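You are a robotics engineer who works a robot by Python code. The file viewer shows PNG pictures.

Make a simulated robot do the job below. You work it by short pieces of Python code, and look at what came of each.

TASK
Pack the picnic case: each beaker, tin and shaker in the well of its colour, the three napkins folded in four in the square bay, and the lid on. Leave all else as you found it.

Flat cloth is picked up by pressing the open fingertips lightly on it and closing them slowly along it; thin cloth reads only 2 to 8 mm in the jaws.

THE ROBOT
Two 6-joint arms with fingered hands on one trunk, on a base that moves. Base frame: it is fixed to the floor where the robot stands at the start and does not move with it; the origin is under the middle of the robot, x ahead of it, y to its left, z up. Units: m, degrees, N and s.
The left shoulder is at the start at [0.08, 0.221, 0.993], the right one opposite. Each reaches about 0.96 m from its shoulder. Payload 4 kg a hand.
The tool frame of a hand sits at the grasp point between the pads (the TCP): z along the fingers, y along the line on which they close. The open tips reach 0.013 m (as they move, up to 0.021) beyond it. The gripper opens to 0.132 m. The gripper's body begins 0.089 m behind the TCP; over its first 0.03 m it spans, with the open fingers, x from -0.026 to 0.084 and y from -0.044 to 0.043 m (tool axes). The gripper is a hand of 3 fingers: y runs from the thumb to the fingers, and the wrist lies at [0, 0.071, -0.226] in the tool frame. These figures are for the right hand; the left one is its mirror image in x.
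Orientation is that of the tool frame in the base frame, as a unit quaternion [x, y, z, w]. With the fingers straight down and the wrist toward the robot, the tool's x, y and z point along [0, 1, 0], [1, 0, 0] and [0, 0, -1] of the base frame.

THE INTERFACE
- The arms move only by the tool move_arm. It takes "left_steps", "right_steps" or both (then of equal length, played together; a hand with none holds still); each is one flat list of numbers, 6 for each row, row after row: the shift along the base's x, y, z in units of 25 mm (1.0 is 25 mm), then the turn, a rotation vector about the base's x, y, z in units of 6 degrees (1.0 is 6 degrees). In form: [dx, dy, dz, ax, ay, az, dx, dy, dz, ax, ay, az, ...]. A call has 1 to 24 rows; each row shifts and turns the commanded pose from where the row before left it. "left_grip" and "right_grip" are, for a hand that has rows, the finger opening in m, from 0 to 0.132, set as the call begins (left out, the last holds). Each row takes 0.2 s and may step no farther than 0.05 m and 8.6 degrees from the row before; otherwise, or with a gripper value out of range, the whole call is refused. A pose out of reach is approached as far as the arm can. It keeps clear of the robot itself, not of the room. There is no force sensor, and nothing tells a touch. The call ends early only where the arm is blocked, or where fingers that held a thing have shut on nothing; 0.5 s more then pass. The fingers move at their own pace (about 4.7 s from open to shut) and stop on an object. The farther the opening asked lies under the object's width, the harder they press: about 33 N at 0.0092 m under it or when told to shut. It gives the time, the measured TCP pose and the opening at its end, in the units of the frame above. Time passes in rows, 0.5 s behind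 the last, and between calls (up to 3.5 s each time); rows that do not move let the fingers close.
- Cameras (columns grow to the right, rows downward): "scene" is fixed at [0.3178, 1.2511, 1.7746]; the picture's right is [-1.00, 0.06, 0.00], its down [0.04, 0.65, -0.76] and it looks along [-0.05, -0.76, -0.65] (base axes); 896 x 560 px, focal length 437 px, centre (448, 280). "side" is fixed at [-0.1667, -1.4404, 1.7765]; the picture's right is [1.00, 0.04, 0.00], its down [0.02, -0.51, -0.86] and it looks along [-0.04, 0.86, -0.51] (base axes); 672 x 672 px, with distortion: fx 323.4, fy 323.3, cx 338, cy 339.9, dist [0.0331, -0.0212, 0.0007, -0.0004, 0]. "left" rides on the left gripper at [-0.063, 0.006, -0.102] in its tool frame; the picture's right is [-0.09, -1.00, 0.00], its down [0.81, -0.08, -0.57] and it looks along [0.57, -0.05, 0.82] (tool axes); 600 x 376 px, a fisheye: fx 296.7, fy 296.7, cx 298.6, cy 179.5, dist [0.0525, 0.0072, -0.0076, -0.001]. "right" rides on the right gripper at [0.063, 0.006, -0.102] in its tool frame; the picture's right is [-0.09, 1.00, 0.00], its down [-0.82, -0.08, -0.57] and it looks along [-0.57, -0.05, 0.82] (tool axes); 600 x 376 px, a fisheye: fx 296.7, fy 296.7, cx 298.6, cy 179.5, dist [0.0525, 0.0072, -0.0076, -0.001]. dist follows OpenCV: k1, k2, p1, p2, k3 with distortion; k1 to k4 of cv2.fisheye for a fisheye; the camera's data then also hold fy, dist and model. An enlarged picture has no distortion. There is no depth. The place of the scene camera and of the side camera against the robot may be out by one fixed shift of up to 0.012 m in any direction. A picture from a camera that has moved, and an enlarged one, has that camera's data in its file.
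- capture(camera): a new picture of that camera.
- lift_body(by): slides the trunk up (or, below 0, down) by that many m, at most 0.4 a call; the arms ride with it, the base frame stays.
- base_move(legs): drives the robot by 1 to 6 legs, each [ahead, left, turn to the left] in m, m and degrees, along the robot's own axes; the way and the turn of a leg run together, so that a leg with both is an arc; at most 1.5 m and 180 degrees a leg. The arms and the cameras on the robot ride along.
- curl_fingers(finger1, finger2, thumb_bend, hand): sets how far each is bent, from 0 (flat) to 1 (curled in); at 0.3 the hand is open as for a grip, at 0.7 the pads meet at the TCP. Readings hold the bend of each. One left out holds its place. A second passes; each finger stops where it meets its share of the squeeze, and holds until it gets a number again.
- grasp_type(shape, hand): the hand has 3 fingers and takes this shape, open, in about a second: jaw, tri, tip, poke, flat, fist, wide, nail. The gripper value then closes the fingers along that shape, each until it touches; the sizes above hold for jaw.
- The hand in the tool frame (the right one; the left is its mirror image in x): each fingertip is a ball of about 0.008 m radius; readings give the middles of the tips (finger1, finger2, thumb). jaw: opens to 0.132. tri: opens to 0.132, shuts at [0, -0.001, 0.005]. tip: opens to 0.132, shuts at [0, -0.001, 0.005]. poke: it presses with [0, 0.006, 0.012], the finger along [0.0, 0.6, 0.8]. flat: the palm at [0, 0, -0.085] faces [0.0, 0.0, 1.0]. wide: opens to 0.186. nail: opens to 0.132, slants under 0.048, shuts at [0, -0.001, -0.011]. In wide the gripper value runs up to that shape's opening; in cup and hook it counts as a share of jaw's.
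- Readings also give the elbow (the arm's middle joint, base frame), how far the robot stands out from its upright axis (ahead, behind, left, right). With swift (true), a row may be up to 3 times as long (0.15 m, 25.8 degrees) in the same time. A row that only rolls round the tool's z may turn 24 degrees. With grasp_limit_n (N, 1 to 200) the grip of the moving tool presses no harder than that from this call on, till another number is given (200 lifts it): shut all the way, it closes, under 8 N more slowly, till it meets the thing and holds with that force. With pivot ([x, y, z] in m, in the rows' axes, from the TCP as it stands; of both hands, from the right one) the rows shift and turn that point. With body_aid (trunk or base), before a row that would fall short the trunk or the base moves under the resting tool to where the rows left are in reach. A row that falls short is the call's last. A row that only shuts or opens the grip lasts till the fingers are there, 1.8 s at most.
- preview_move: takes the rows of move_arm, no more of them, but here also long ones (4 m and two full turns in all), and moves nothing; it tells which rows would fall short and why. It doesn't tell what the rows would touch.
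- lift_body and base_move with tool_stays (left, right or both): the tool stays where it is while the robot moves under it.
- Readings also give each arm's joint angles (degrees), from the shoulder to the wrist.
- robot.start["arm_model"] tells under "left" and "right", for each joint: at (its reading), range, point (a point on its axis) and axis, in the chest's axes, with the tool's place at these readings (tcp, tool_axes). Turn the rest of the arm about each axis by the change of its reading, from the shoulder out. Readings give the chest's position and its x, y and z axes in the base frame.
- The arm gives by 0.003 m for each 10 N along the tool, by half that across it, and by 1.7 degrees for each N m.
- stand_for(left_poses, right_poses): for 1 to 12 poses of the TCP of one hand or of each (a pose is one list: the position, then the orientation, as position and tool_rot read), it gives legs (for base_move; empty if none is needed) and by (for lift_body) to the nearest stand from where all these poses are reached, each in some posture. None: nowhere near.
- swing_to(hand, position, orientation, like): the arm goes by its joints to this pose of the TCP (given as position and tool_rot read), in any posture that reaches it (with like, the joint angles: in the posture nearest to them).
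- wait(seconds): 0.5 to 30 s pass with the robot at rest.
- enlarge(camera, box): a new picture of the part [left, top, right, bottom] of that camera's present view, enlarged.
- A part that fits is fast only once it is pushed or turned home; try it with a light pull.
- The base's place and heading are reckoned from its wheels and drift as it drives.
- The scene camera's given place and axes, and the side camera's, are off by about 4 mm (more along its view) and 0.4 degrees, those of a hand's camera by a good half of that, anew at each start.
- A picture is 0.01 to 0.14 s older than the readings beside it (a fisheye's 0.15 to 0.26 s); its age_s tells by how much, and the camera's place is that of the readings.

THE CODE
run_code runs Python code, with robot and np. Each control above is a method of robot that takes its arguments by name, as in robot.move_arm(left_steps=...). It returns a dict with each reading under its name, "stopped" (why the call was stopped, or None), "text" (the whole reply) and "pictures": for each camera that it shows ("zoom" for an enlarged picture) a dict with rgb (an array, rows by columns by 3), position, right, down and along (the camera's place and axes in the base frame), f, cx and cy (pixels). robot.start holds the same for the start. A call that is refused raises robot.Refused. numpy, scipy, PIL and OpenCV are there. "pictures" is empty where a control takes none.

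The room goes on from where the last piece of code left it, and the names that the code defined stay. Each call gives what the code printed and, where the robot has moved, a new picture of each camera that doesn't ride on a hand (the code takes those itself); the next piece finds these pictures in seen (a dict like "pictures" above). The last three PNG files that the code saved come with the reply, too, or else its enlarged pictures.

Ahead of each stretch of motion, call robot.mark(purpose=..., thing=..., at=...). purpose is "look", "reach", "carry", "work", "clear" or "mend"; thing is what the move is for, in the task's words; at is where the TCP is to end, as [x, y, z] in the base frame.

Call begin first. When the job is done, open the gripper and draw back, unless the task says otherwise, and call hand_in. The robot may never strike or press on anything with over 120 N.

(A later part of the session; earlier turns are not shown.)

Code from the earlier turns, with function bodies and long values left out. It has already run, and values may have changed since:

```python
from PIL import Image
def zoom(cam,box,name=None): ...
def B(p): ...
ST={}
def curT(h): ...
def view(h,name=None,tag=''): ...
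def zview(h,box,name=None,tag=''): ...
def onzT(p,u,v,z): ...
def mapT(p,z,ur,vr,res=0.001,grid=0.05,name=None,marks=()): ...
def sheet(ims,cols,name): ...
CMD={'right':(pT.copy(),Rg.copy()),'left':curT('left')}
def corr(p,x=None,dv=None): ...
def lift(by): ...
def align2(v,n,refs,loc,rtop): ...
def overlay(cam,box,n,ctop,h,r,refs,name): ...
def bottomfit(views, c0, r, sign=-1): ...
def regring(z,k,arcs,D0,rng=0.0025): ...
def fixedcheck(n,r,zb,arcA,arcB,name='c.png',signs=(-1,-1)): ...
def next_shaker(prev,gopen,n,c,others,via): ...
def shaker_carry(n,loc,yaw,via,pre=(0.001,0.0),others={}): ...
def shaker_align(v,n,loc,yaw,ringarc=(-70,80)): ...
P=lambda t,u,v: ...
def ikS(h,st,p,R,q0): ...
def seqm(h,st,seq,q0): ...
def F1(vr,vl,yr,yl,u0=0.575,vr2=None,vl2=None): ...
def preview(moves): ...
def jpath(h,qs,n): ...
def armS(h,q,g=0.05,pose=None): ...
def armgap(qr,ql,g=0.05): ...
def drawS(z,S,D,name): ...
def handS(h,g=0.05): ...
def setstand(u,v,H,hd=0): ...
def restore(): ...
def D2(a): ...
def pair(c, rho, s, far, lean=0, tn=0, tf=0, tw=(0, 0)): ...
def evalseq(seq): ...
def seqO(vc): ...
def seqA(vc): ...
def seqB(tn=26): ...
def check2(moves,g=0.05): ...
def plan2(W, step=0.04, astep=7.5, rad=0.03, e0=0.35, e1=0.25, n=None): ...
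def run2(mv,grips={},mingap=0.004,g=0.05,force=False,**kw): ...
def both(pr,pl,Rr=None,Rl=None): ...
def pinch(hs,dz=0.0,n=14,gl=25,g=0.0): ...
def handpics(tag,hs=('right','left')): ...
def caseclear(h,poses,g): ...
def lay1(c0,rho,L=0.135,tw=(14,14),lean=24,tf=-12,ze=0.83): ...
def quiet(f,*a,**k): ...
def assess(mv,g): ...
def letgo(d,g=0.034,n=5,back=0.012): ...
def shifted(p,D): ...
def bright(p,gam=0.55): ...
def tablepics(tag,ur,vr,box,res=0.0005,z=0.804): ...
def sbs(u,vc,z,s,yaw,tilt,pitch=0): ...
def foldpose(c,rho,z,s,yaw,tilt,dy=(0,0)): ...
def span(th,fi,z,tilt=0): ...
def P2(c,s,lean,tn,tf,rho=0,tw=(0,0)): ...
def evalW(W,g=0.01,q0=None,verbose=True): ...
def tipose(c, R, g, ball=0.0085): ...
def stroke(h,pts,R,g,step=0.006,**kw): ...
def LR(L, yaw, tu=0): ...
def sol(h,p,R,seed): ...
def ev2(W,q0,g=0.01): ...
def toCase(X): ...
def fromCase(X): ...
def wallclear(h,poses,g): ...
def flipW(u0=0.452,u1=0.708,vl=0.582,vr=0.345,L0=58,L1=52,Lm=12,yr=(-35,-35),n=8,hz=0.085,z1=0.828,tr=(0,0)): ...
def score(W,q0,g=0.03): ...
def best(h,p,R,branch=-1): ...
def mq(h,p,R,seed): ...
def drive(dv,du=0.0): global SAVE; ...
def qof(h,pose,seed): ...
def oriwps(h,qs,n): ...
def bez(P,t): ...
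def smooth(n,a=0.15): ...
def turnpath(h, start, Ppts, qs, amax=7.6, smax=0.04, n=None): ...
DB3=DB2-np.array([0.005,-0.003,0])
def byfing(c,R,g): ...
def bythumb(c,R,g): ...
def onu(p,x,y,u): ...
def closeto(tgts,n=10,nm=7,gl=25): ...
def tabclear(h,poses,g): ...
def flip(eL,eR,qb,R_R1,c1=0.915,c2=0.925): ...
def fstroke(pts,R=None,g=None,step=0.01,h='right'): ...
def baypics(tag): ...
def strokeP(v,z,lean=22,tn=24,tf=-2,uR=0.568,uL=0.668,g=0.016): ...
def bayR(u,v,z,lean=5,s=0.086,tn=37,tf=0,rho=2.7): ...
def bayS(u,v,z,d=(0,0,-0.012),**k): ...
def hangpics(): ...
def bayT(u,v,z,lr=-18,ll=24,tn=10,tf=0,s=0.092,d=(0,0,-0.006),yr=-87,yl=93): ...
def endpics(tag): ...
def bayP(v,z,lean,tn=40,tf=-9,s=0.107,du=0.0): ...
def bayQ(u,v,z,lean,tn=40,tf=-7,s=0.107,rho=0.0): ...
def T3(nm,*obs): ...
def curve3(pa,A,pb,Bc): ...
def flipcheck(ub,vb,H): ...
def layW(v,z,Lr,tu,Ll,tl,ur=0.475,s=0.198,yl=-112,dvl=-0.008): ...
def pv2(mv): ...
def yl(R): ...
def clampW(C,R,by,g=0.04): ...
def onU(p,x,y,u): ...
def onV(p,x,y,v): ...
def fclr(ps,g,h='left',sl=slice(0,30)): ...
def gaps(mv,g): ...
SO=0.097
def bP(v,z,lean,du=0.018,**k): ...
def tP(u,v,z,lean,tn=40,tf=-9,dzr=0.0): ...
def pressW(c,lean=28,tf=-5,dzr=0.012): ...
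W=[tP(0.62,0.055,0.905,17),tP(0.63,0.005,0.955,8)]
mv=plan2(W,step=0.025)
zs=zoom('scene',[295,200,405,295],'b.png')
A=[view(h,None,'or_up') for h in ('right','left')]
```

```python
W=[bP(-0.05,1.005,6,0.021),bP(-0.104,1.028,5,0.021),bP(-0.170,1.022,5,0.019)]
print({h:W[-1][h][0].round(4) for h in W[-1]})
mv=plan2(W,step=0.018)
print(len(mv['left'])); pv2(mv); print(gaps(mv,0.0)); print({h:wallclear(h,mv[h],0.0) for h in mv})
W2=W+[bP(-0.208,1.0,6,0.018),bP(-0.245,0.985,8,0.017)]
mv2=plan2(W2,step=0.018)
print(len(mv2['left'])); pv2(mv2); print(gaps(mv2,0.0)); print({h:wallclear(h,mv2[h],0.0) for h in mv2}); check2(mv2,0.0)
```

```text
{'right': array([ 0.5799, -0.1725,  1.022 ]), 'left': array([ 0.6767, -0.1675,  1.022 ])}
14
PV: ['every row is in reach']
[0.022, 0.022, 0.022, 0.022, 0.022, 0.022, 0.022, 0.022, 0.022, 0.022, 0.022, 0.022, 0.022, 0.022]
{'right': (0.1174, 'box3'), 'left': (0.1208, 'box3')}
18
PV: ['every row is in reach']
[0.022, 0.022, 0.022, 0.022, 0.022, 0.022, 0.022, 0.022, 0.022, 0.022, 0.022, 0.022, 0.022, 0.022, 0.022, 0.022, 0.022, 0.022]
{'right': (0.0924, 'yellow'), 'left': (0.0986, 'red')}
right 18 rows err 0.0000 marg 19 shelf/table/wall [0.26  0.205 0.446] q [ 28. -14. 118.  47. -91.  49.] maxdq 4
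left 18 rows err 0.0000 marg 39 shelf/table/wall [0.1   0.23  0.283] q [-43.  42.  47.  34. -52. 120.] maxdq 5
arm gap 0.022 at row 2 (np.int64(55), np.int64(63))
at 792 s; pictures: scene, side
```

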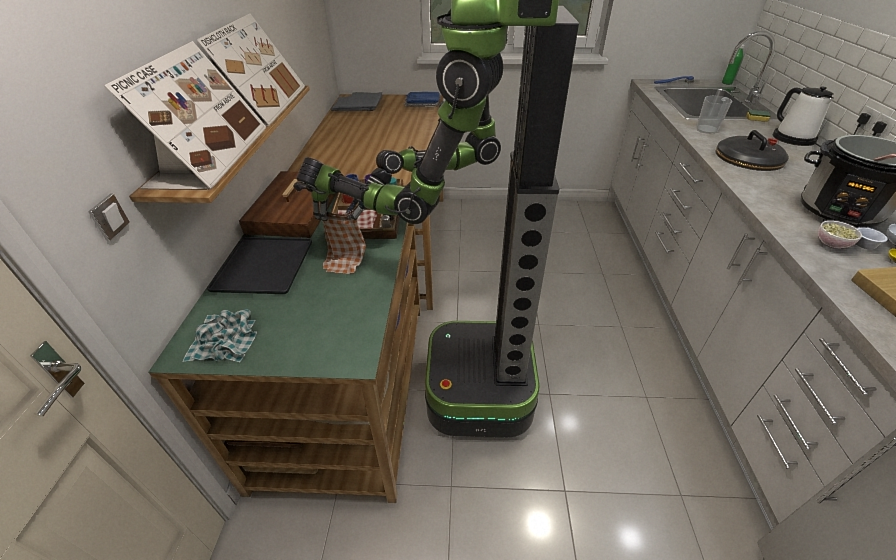

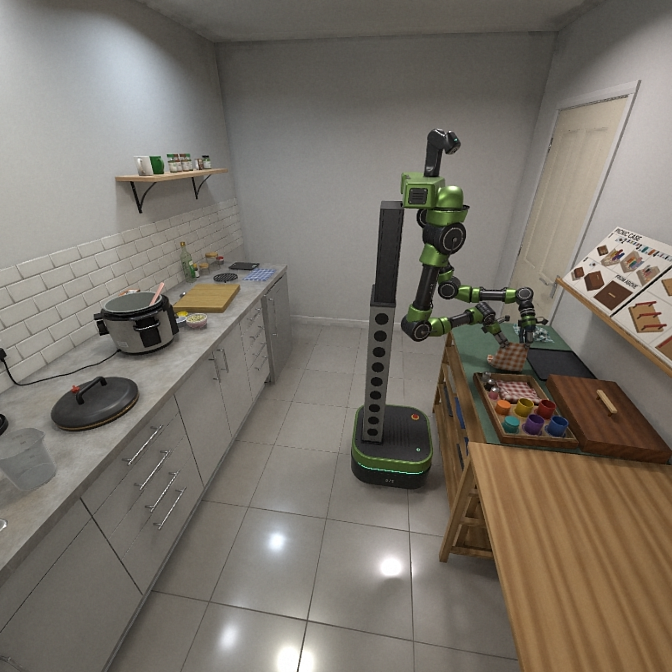

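```python
robot.mark(purpose='carry',thing='orange napkin',at=B([0.628,-0.17,1.022]).tolist())
run2(mv,g=0.0)
A,zs,zd=baypics('or_in1'); zs=zoom('scene',[295,170,415,265],'b.png')
```

```text
right 14 rows err 0.0001 marg 19 shelf/table/wall [0.26  0.204 0.447] q [ 15. -17. 126.  45. -86.  62.] maxdq 4
left 14 rows err 0.0000 marg 39 shelf/table/wall [0.1   0.23  0.283] q [-38.  33.  70.  30. -67. 125.] maxdq 3
arm gap 0.022 at row 2 (np.int64(55), np.int64(63))
right 14 rows err 0.0001 marg 19 shelf/table/wall [0.26  0.204 0.447] q [ 15. -17. 126.  45. -86.  62.] maxdq 4
left 14 rows err 0.0000 marg 39 shelf/table/wall [0.1   0.23  0.283] q [-38.  33.  70.  30. -67. 125.] maxdq 3
  right at [ 0.5806 -0.172   1.0222] off [0.7 0.6 0.2] 0.2 deg gap 0.0 H 1.4948
  left at [ 0.6762 -0.1677  1.0228] off [-0.5 -0.3  0.8] 0.4 deg gap 0.0 H 1.4948
at 795 s; pictures: scene, side, a.png, c.png, b.png
```

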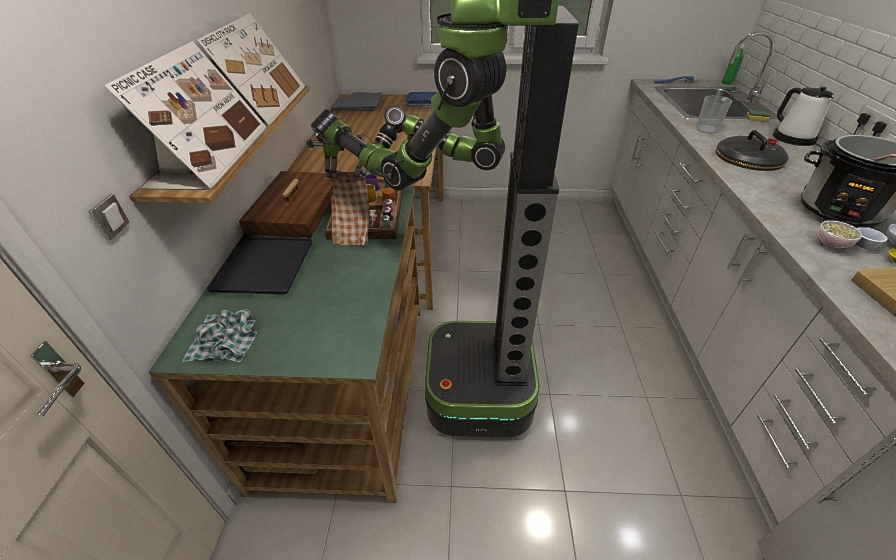

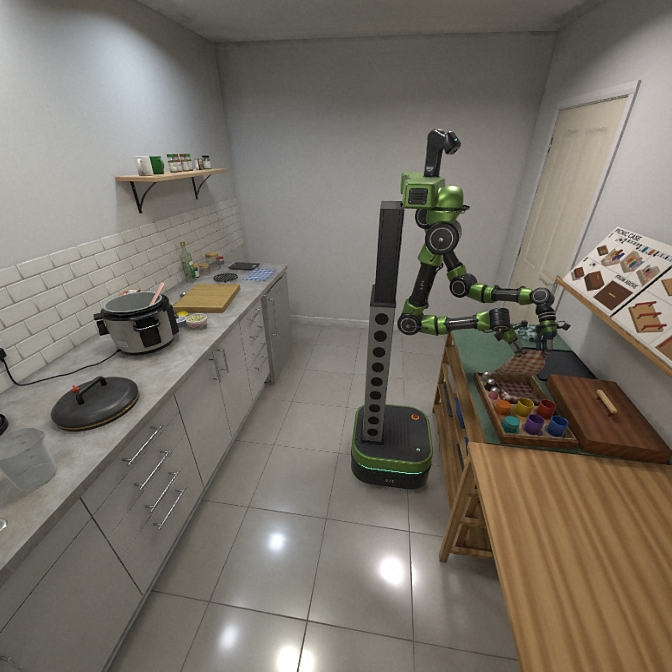

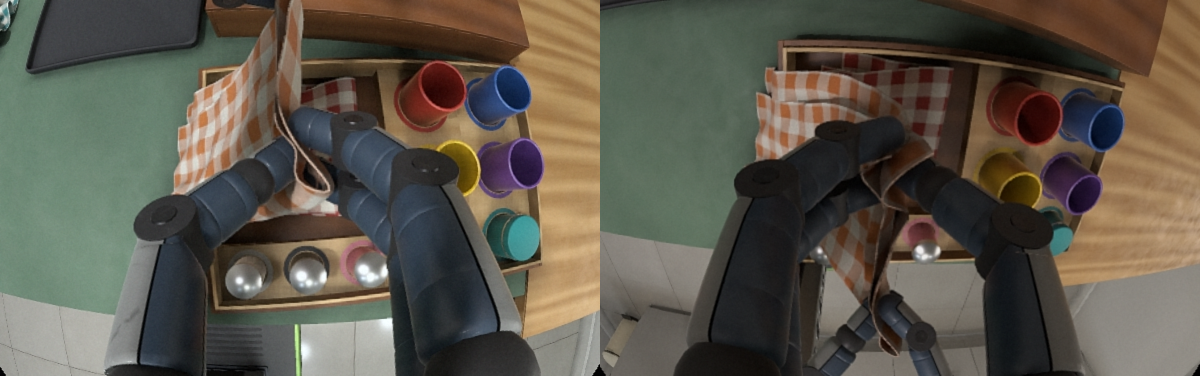

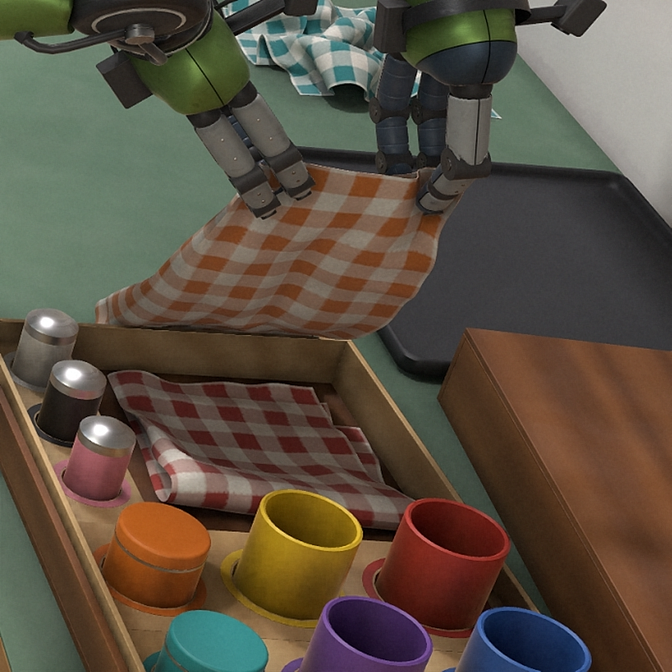

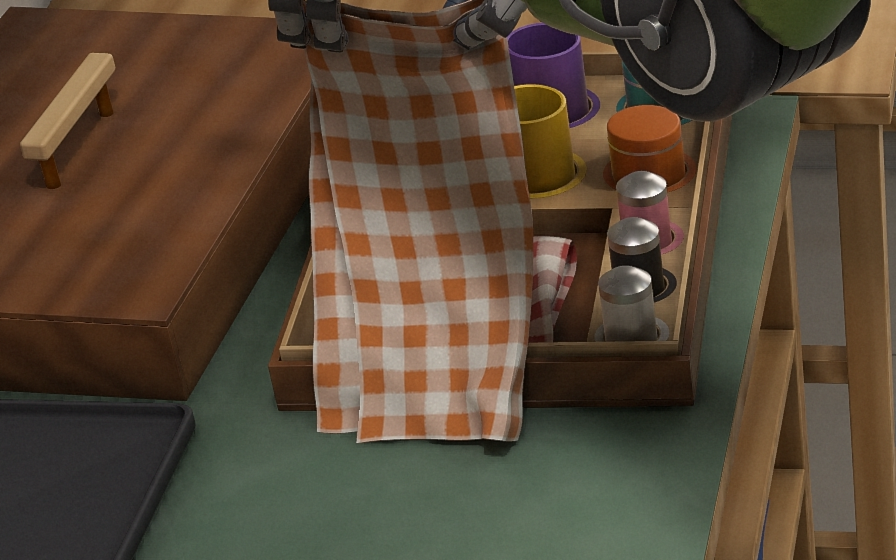

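```python
W=[bP(-0.205,1.022,6,0.018),bP(-0.245,0.988,8,0.017)]
mv=plan2(W,step=0.012)
print(len(mv['left'])); ok=pv2(mv)
if ok:
    robot.mark(purpose='carry',thing='orange napkin',at=B([0.63,-0.245,0.988]).tolist())
    run2(mv,g=0.0)
    A,zs,zd=baypics('or_in2'); zs=zoom('scene',[300,160,412,250],'b.png')
```

```text
10
PV: ['every row is in reach']
right 10 rows err 0.0001 marg 21 shelf/table/wall [0.26  0.232 0.446] q [ 28. -14. 119.  47. -91.  49.] maxdq 2
left 10 rows err 0.0001 marg 46 shelf/table/wall [0.1   0.257 0.283] q [-43.  41.  48.  34. -52. 120.] maxdq 3
arm gap 0.022 at row 1 (np.int64(55), np.int64(63))
right 10 rows err 0.0001 marg 21 shelf/table/wall [0.26  0.232 0.446] q [ 28. -14. 119.  47. -91.  49.] maxdq 2
left 10 rows err 0.0001 marg 46 shelf/table/wall [0.1   0.257 0.283] q [-43.  41.  48.  34. -52. 120.] maxdq 3
  right at [ 0.5826 -0.2473  0.988 ] off [1.  0.3 0. ] 0.3 deg gap 0.0 H 1.4948
  left at [ 0.6784 -0.2424  0.9886] off [-0.1  0.   0.6] 0.2 deg gap 0.0 H 1.4948
at 798 s; pictures: scene, side, a.png, c.png, b.png
```

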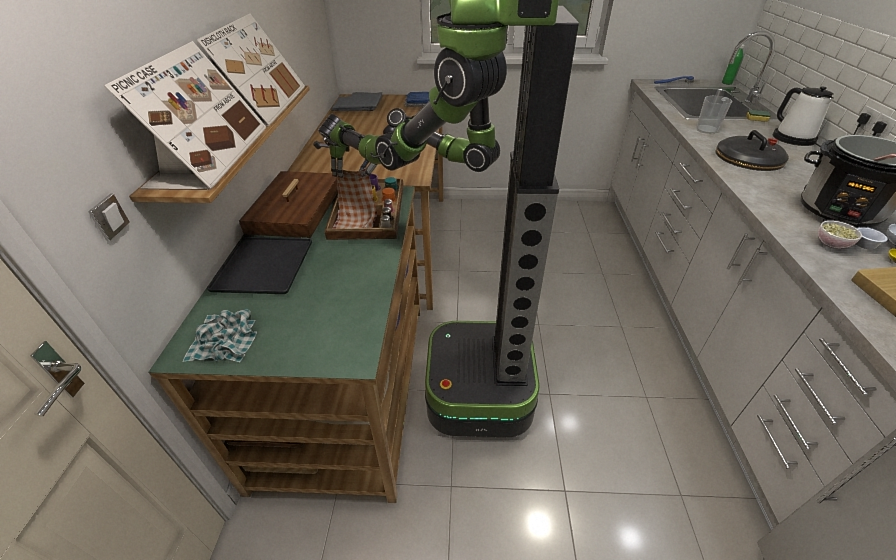

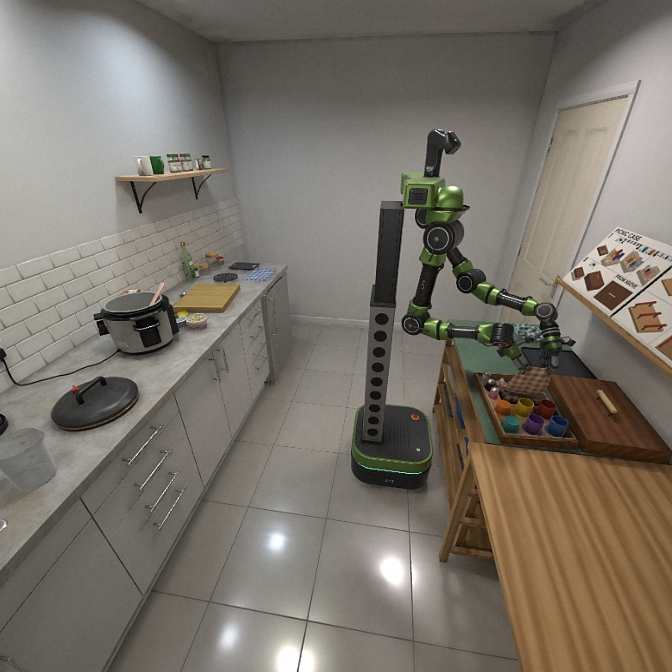

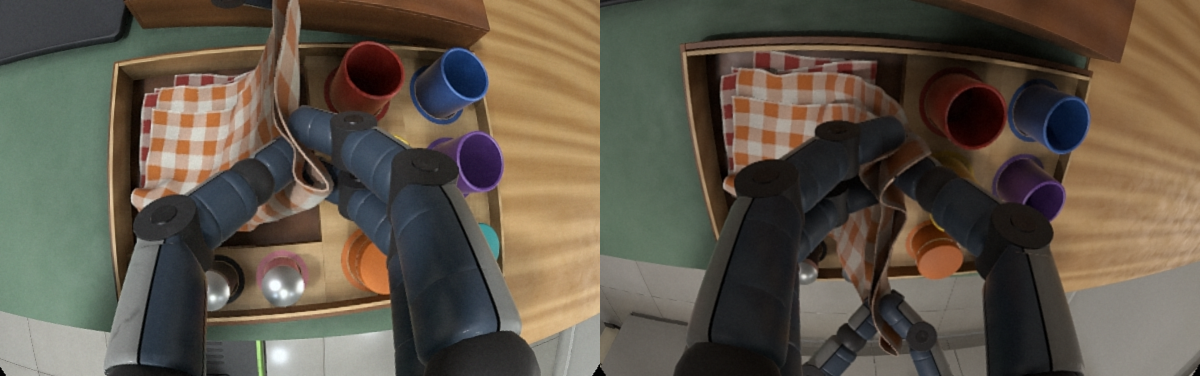

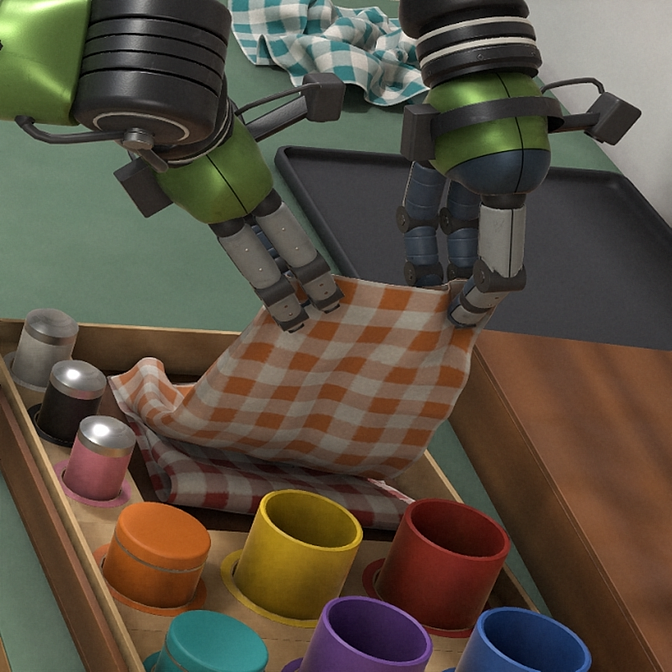

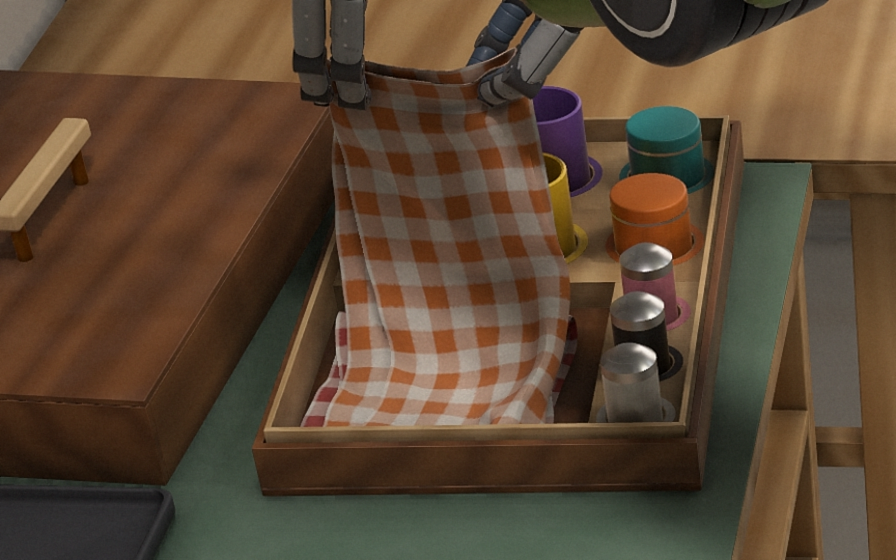

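```python
zr=zview('right',[110,50,330,250],'a.png'); zl=zview('left',[90,30,320,230],'b.png')
mapT(corr(zr),0.824,(0.52,0.74),(-0.3,-0.05),res=0.0004,grid=0.02,name='c.png');
```

```text
at 798 s; pictures: a.png, b.png, c.png
```

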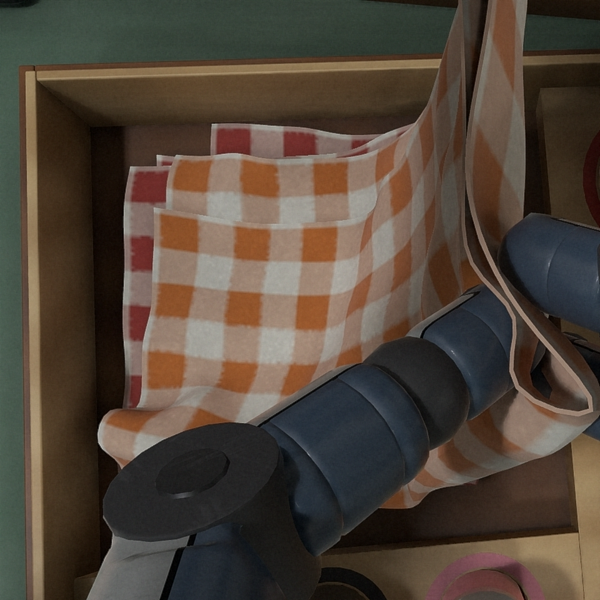

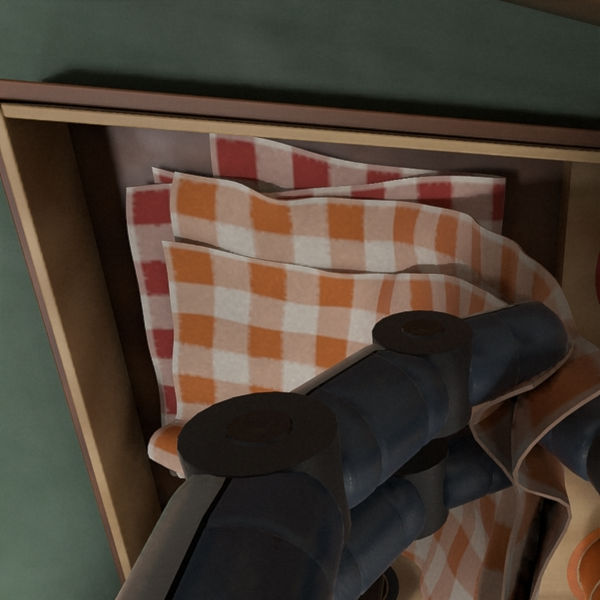

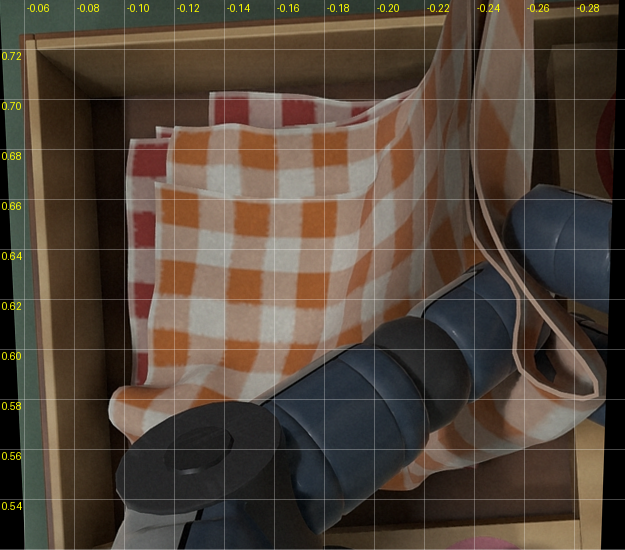

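```python
Q_=lambda u,v,z,l,**k: bayQ(u,v,z,l,s=SO,**k)
W=[Q_(0.629,-0.278,0.939,10,tf=-8,rho=2),Q_(0.626,-0.238,0.922,12,rho=1),Q_(0.623,-0.19,0.901,12),Q_(0.621,-0.16,0.877,10)]
mv=plan2(W,step=0.014,rad=0.015)
print(len(mv['left'])); ok=pv2(mv); print(gaps(mv,0.0)); print({h:wallclear(h,mv[h],0.0) for h in mv}); check2(mv,0.0)
wl=Q_(0.621,-0.153,0.858,8,tf=-6); print({h:(wl[h][0].round(4),wallclear(h,[wl[h]],0.0),wallclear(h,[wl[h]],0.022)) for h in wl})
```

```text
16
PV: ['every row is in reach']
[0.022, 0.022, 0.023, 0.023, 0.023, 0.025, 0.025, 0.026, 0.026, 0.026, 0.026, 0.026, 0.026, 0.026, 0.026, 0.026]
{'right': (0.0327, 'black'), 'left': (0.027, 'box1')}
right 16 rows err 0.0001 marg 24 shelf/table/wall [0.265 0.121 0.447] q [  8. -20. 105.  42. -61.  52.] maxdq 3
left 16 rows err 0.0078 marg 13 shelf/table/wall [0.115 0.146 0.282] q [-36.  34.  42.  50. -49.  98.] maxdq 10
arm gap 0.022 at row 0 (np.int64(55), np.int64(63))
{'right': (array([ 0.5725, -0.153 ,  0.858 ]), (0.0193, 'black'), (0.0205, 'black')), 'left': (array([ 0.6695, -0.153 ,  0.858 ]), (0.0149, 'box1'), (0.0138, 'box1'))}
at 798 s; pictures: scene, side
```

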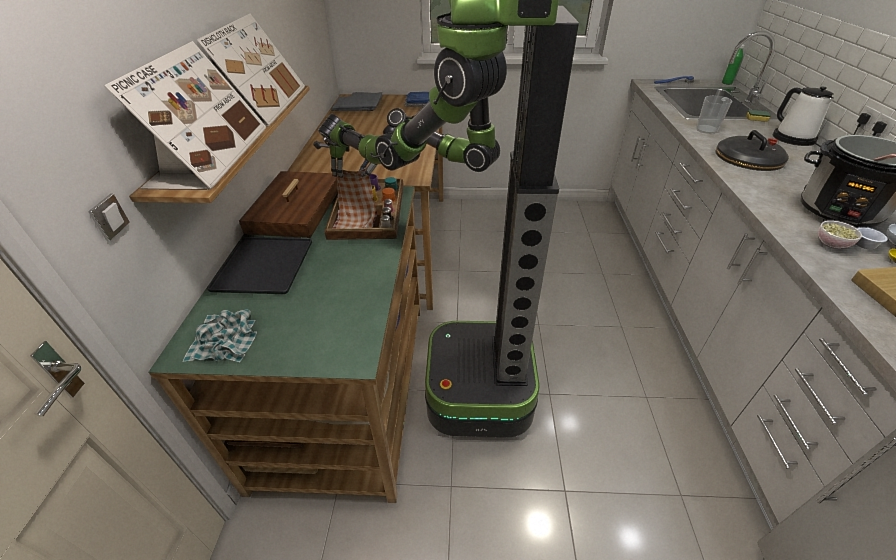

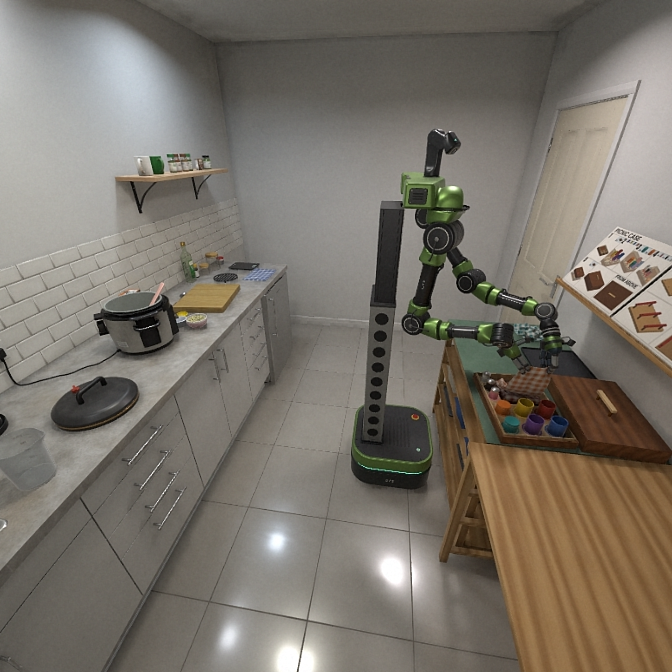

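```python
W=[Q_(0.629,-0.274,0.978,10,tf=-8,rho=2)]
mv=plan2(W,step=0.014)
ok=pv2(mv); gp,Q=check2(mv,0.0)
if ok:
    robot.mark(purpose='work',thing='orange napkin',at=B([0.621,-0.16,0.877]).tolist())
    run2(mv,g=0.0); lift(-0.037); SAVE={k:ST[k] for k in ('chest position','chest axes')}
    W=[Q_(0.626,-0.238,0.922,12,rho=1),Q_(0.623,-0.19,0.901,12),Q_(0.621,-0.16,0.877,10)]
    mv=plan2(W,step=0.014,rad=0.015)
    print(len(mv['left'])); ok=pv2(mv); print({h:wallclear(h,mv[h],0.0) for h in mv}); check2(mv,0.0)
    A,zs,zd=baypics('or_f1')
```

```text
PV: ['every row is in reach']
right 5 rows err 0.0001 marg 23 shelf/table/wall [0.264 0.222 0.447] q [ 32. -14. 116.  45. -92.  45.] maxdq 1
left 5 rows err 0.0000 marg 33 shelf/table/wall [0.114 0.247 0.282] q [-44.  47.  35.  40. -46. 114.] maxdq 4
arm gap 0.022 at row 0 (np.int64(55), np.int64(63))
right 5 rows err 0.0001 marg 23 shelf/table/wall [0.264 0.222 0.447] q [ 32. -14. 116.  45. -92.  45.] maxdq 1
left 5 rows err 0.0000 marg 33 shelf/table/wall [0.114 0.247 0.282] q [-44.  47.  35.  40. -46. 114.] maxdq 4
arm gap 0.022 at row 0 (np.int64(55), np.int64(63))
right 5 rows err 0.0001 marg 23 shelf/table/wall [0.264 0.222 0.447] q [ 32. -14. 116.  45. -92.  45.] maxdq 1
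left 5 rows err 0.0000 marg 33 shelf/table/wall [0.114 0.247 0.282] q [-44.  47.  35.  40. -46. 114.] maxdq 4
  right at [ 0.5814 -0.2749  0.9782] off [0.9 0.8 0.2] 0.2 deg gap 0.0 H 1.4948
  left at [ 0.6778 -0.2718  0.9782] off [0.4 0.5 0.2] 0.3 deg gap 0.0 H 1.4948
right off [ 0.9  0.7 -0.6]
left off [ 0.1 -0.3 -0. ]
12
PV: ['every row is in reach']
{'right': (0.0327, 'black'), 'left': (0.027, 'box1')}
right 12 rows err 0.0001 marg 25 shelf/table/wall [0.279 0.121 0.448] q [  8. -21. 111.  40. -65.  56.] maxdq 3
left 12 rows err 0.0001 marg 34 shelf/table/wall [0.14  0.146 0.282] q [-36.  32.  52.  45. -55. 106.] maxdq 3
arm gap 0.024 at row 0 (np.int64(55), np.int64(63))
at 801 s; pictures: scene, side, a.png, b.png, c.png
```

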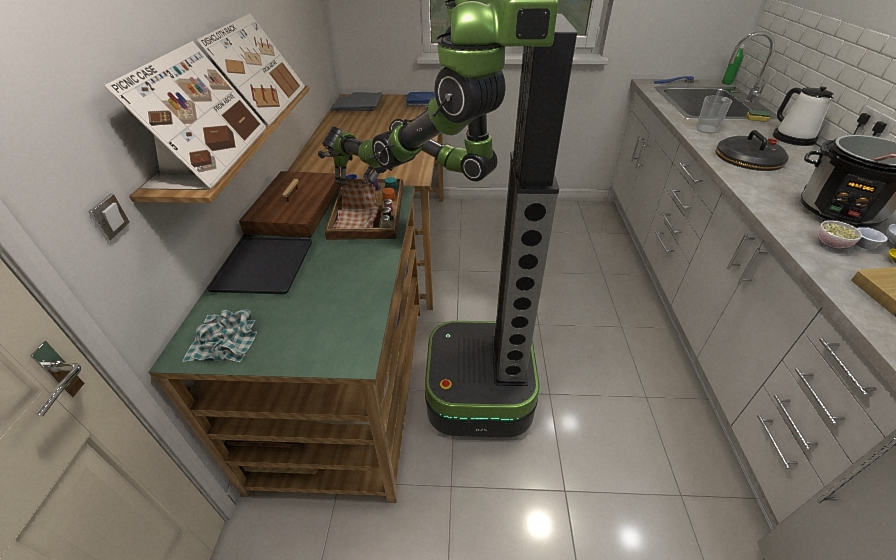

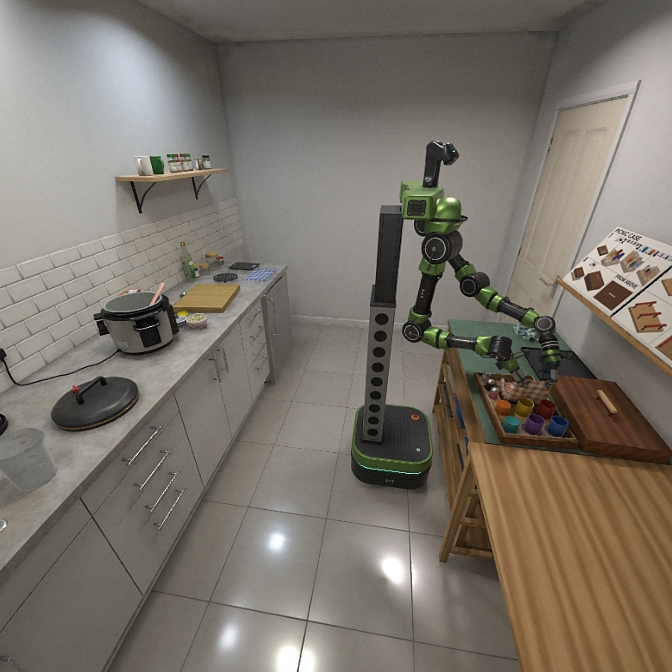

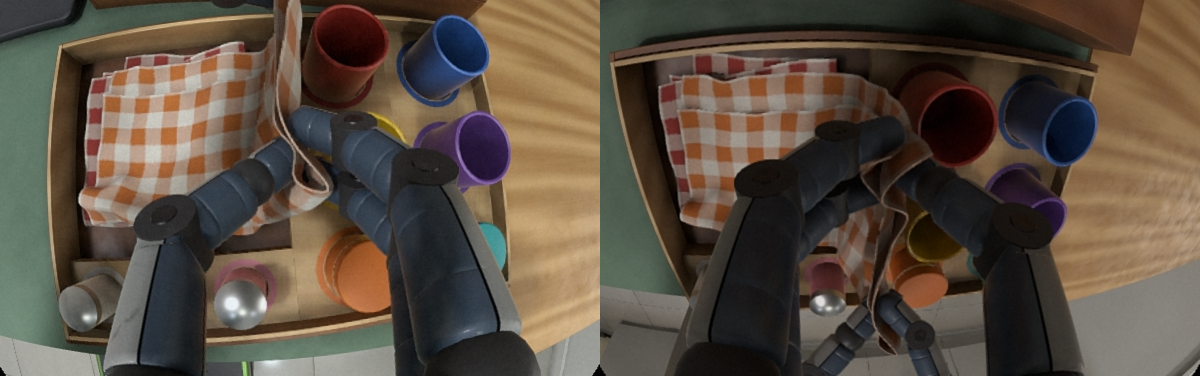

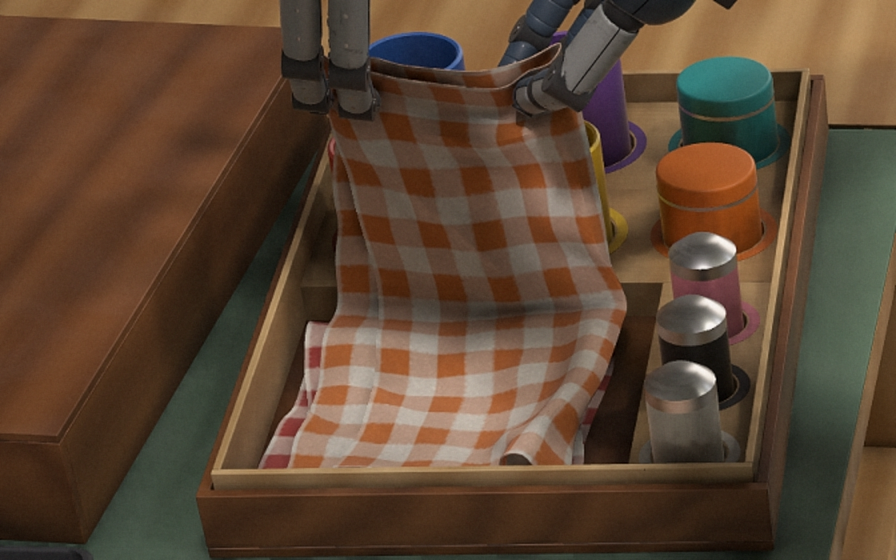

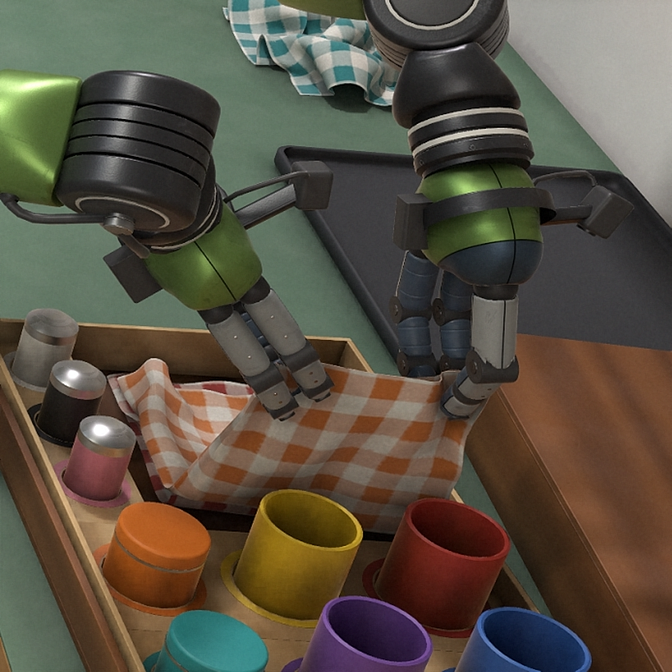

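```python
run2(mv,g=0.0)
A,zs,zd=baypics('or_f2')
```

```text
right 12 rows err 0.0001 marg 25 shelf/table/wall [0.279 0.121 0.448] q [  8. -21. 111.  40. -65.  56.] maxdq 3
left 12 rows err 0.0001 marg 34 shelf/table/wall [0.14  0.146 0.282] q [-36.  32.  52.  45. -55. 106.] maxdq 3
arm gap 0.024 at row 0 (np.int64(55), np.int64(63))
right 12 rows err 0.0001 marg 25 shelf/table/wall [0.279 0.121 0.448] q [  8. -21. 111.  40. -65.  56.] maxdq 3
left 12 rows err 0.0001 marg 34 shelf/table/wall [0.14  0.146 0.282] q [-36.  32.  52.  45. -55. 106.] maxdq 3
  right at [ 0.5736 -0.1599  0.8766] off [ 1.1  0.1 -0.4] 0.3 deg gap 0.0 H 1.4588
  left at [ 0.6696 -0.1592  0.8765] off [ 0.1  0.8 -0.5] 0.5 deg gap 0.0 H 1.4588
at 804 s; pictures: scene, side, a.png, b.png, c.png
```

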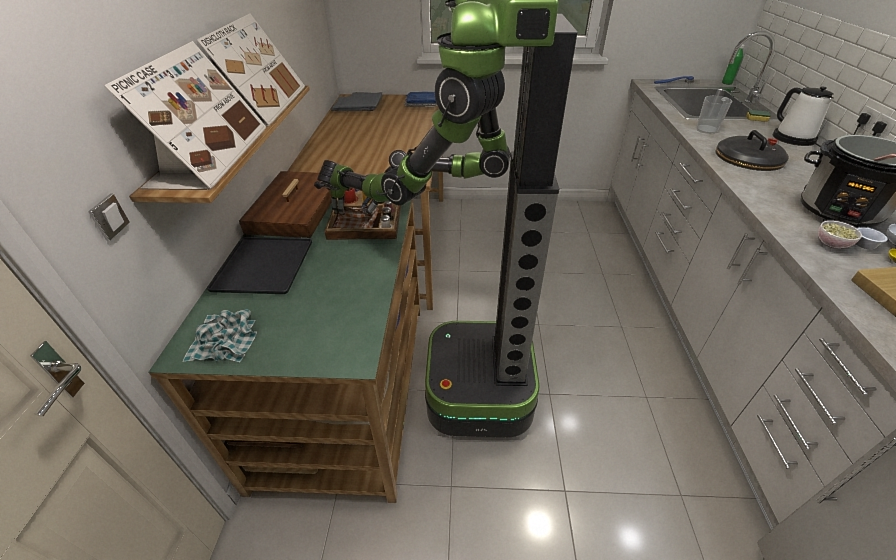

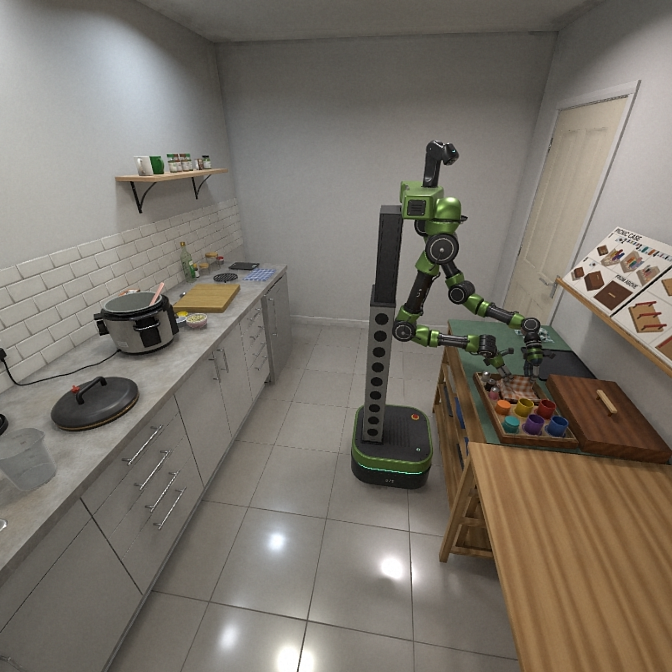

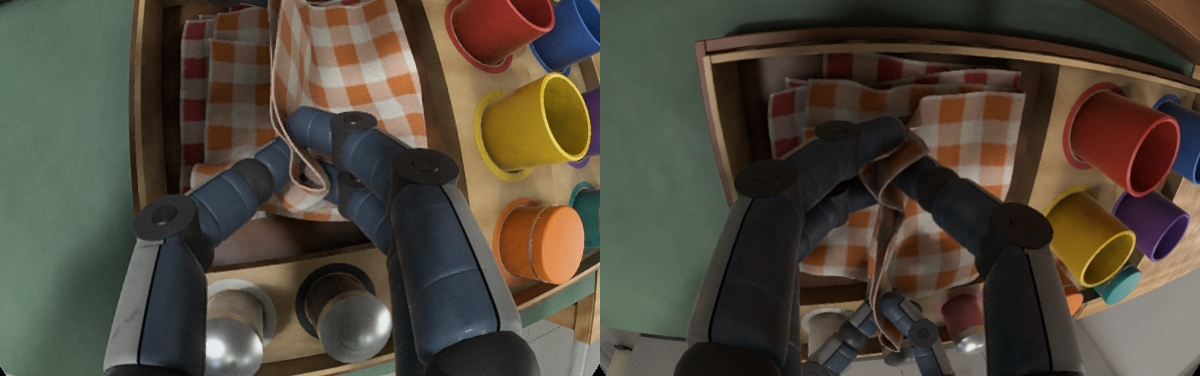

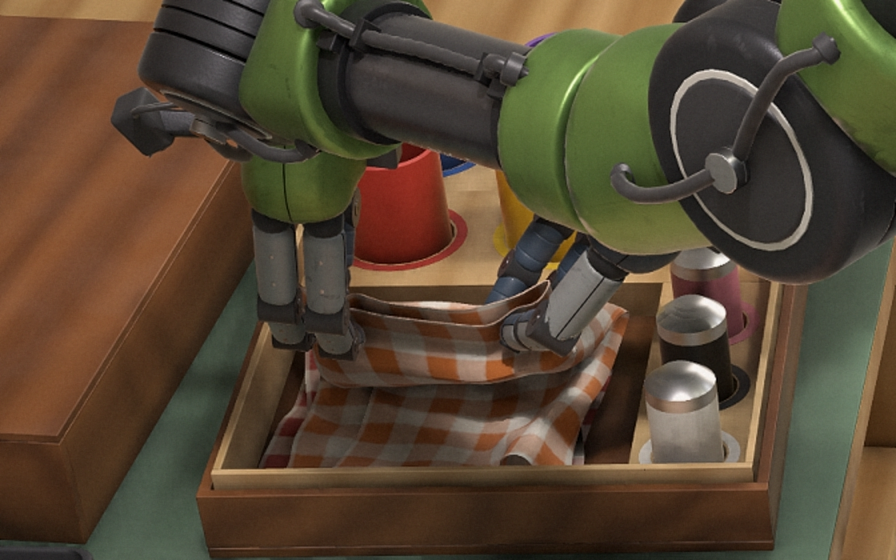

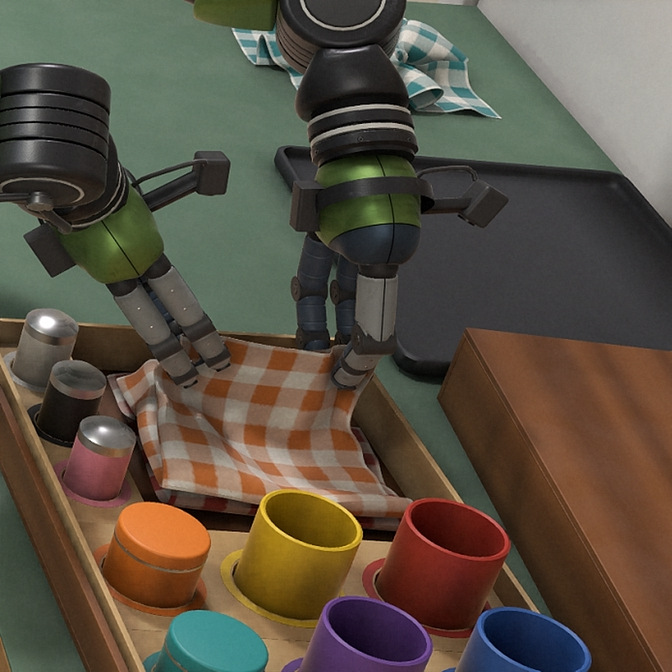

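```python
a=corr(A[1])
for nm,(x,y,z) in dict(foldB=(423,94,0.833),foldA=(420,73,0.828),tailA=(211,79,0.823),tailB=(205,112,0.826),red=(172,92,0.818)).items(): print(nm,onzT(a,x,y,z).round(4))
mapT(a,0.83,(0.52,0.74),(-0.3,-0.05),res=0.0004,grid=0.02,name='a.png');
mapT(corr(A[0]),0.83,(0.52,0.74),(-0.3,-0.05),res=0.0004,grid=0.02,name='b.png');
```

```text
foldB [ 0.6955 -0.2411  0.833 ]
foldA [ 0.7071 -0.2393  0.828 ]
tailA [ 0.6938 -0.1209  0.823 ]
tailB [ 0.6765 -0.1178  0.826 ]
red [ 0.6859 -0.0988  0.818 ]
at 804 s; pictures: a.png, b.png
```

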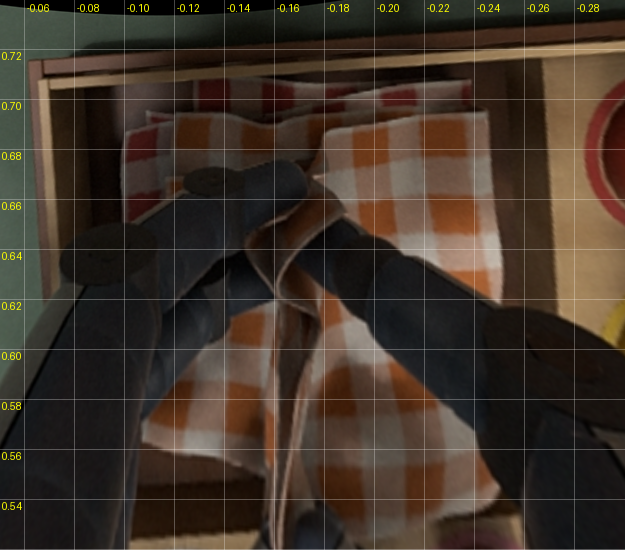

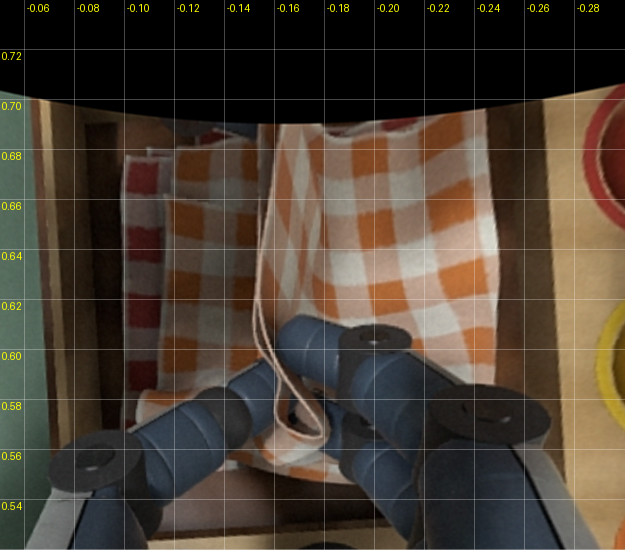

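```python
wl=Q_(0.621,-0.147,0.858,8,tf=-6); print({h:(wl[h][0].round(4),wallclear(h,[wl[h]],0.0),wallclear(h,[wl[h]],0.022)) for h in wl})
mv=plan2([wl],step=0.012); ok=pv2(mv)
if ok:
    robot.mark(purpose='work',thing='orange napkin',at=B([0.621,-0.147,0.858]).tolist())
    run2(mv,g=0.0)
    robot.mark(purpose='clear',thing='orange napkin',at=B([0.621,-0.147,0.858]).tolist())
    run2({h:[CMD[h]]*4 for h in CMD},{'left':0.022,'right':0.022},g=0.022)
    A,zs,zd=baypics('or_f3')
```

```text
{'right': (array([ 0.5725, -0.147 ,  0.858 ]), (0.0192, 'black'), (0.0198, 'black')), 'left': (array([ 0.6695, -0.147 ,  0.858 ]), (0.0146, 'box1'), (0.0135, 'box1'))}
PV: ['every row is in reach']
right 4 rows err 0.0001 marg 36 shelf/table/wall [0.315 0.102 0.455] q [  6. -21. 108.  43. -62.  55.] maxdq 1
left 4 rows err 0.0001 marg 46 shelf/table/wall [0.167 0.128 0.285] q [-35.  32.  48.  45. -54. 104.] maxdq 1
arm gap 0.026 at row 0 (np.int64(55), np.int64(63))
right 4 rows err 0.0001 marg 36 shelf/table/wall [0.315 0.102 0.455] q [  6. -21. 108.  43. -62.  55.] maxdq 1
left 4 rows err 0.0001 marg 46 shelf/table/wall [0.167 0.128 0.285] q [-35.  32.  48.  45. -54. 104.] maxdq 1
  right at [ 0.5733 -0.1468  0.8571] off [ 0.8  0.2 -0.9] 0.3 deg gap 0.0 H 1.4588
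  left at [ 0.6692 -0.1461  0.8577] off [-0.3  0.9 -0.3] 0.5 deg gap 0.0 H 1.4588
right 4 rows err 0.0000 marg 39 shelf/table/wall [0.322 0.102 0.455] q [  6. -21. 108.  43. -62.  55.] maxdq 0
left 4 rows err 0.0001 marg 46 shelf/table/wall [0.168 0.128 0.285] q [-35.  32.  48.  45. -54. 104.] maxdq 0
arm gap 0.028 at row 0 (np.int64(55), np.int64(63))
right 4 rows err 0.0000 marg 39 shelf/table/wall [0.322 0.102 0.455] q [  6. -21. 108.  43. -62.  55.] maxdq 0
left 4 rows err 0.0001 marg 46 shelf/table/wall [0.168 0.128 0.285] q [-35.  32.  48.  45. -54. 104.] maxdq 0
  right at [ 0.5723 -0.1456  0.8575] off [-0.2  1.4 -0.5] 0.3 deg gap 0.0233 H 1.4588
  left at [ 0.6698 -0.1455  0.8581] off [0.3 1.5 0.1] 0.5 deg gap 0.0231 H 1.4588
at 807 s; pictures: scene, side, a.png, b.png, c.png
```

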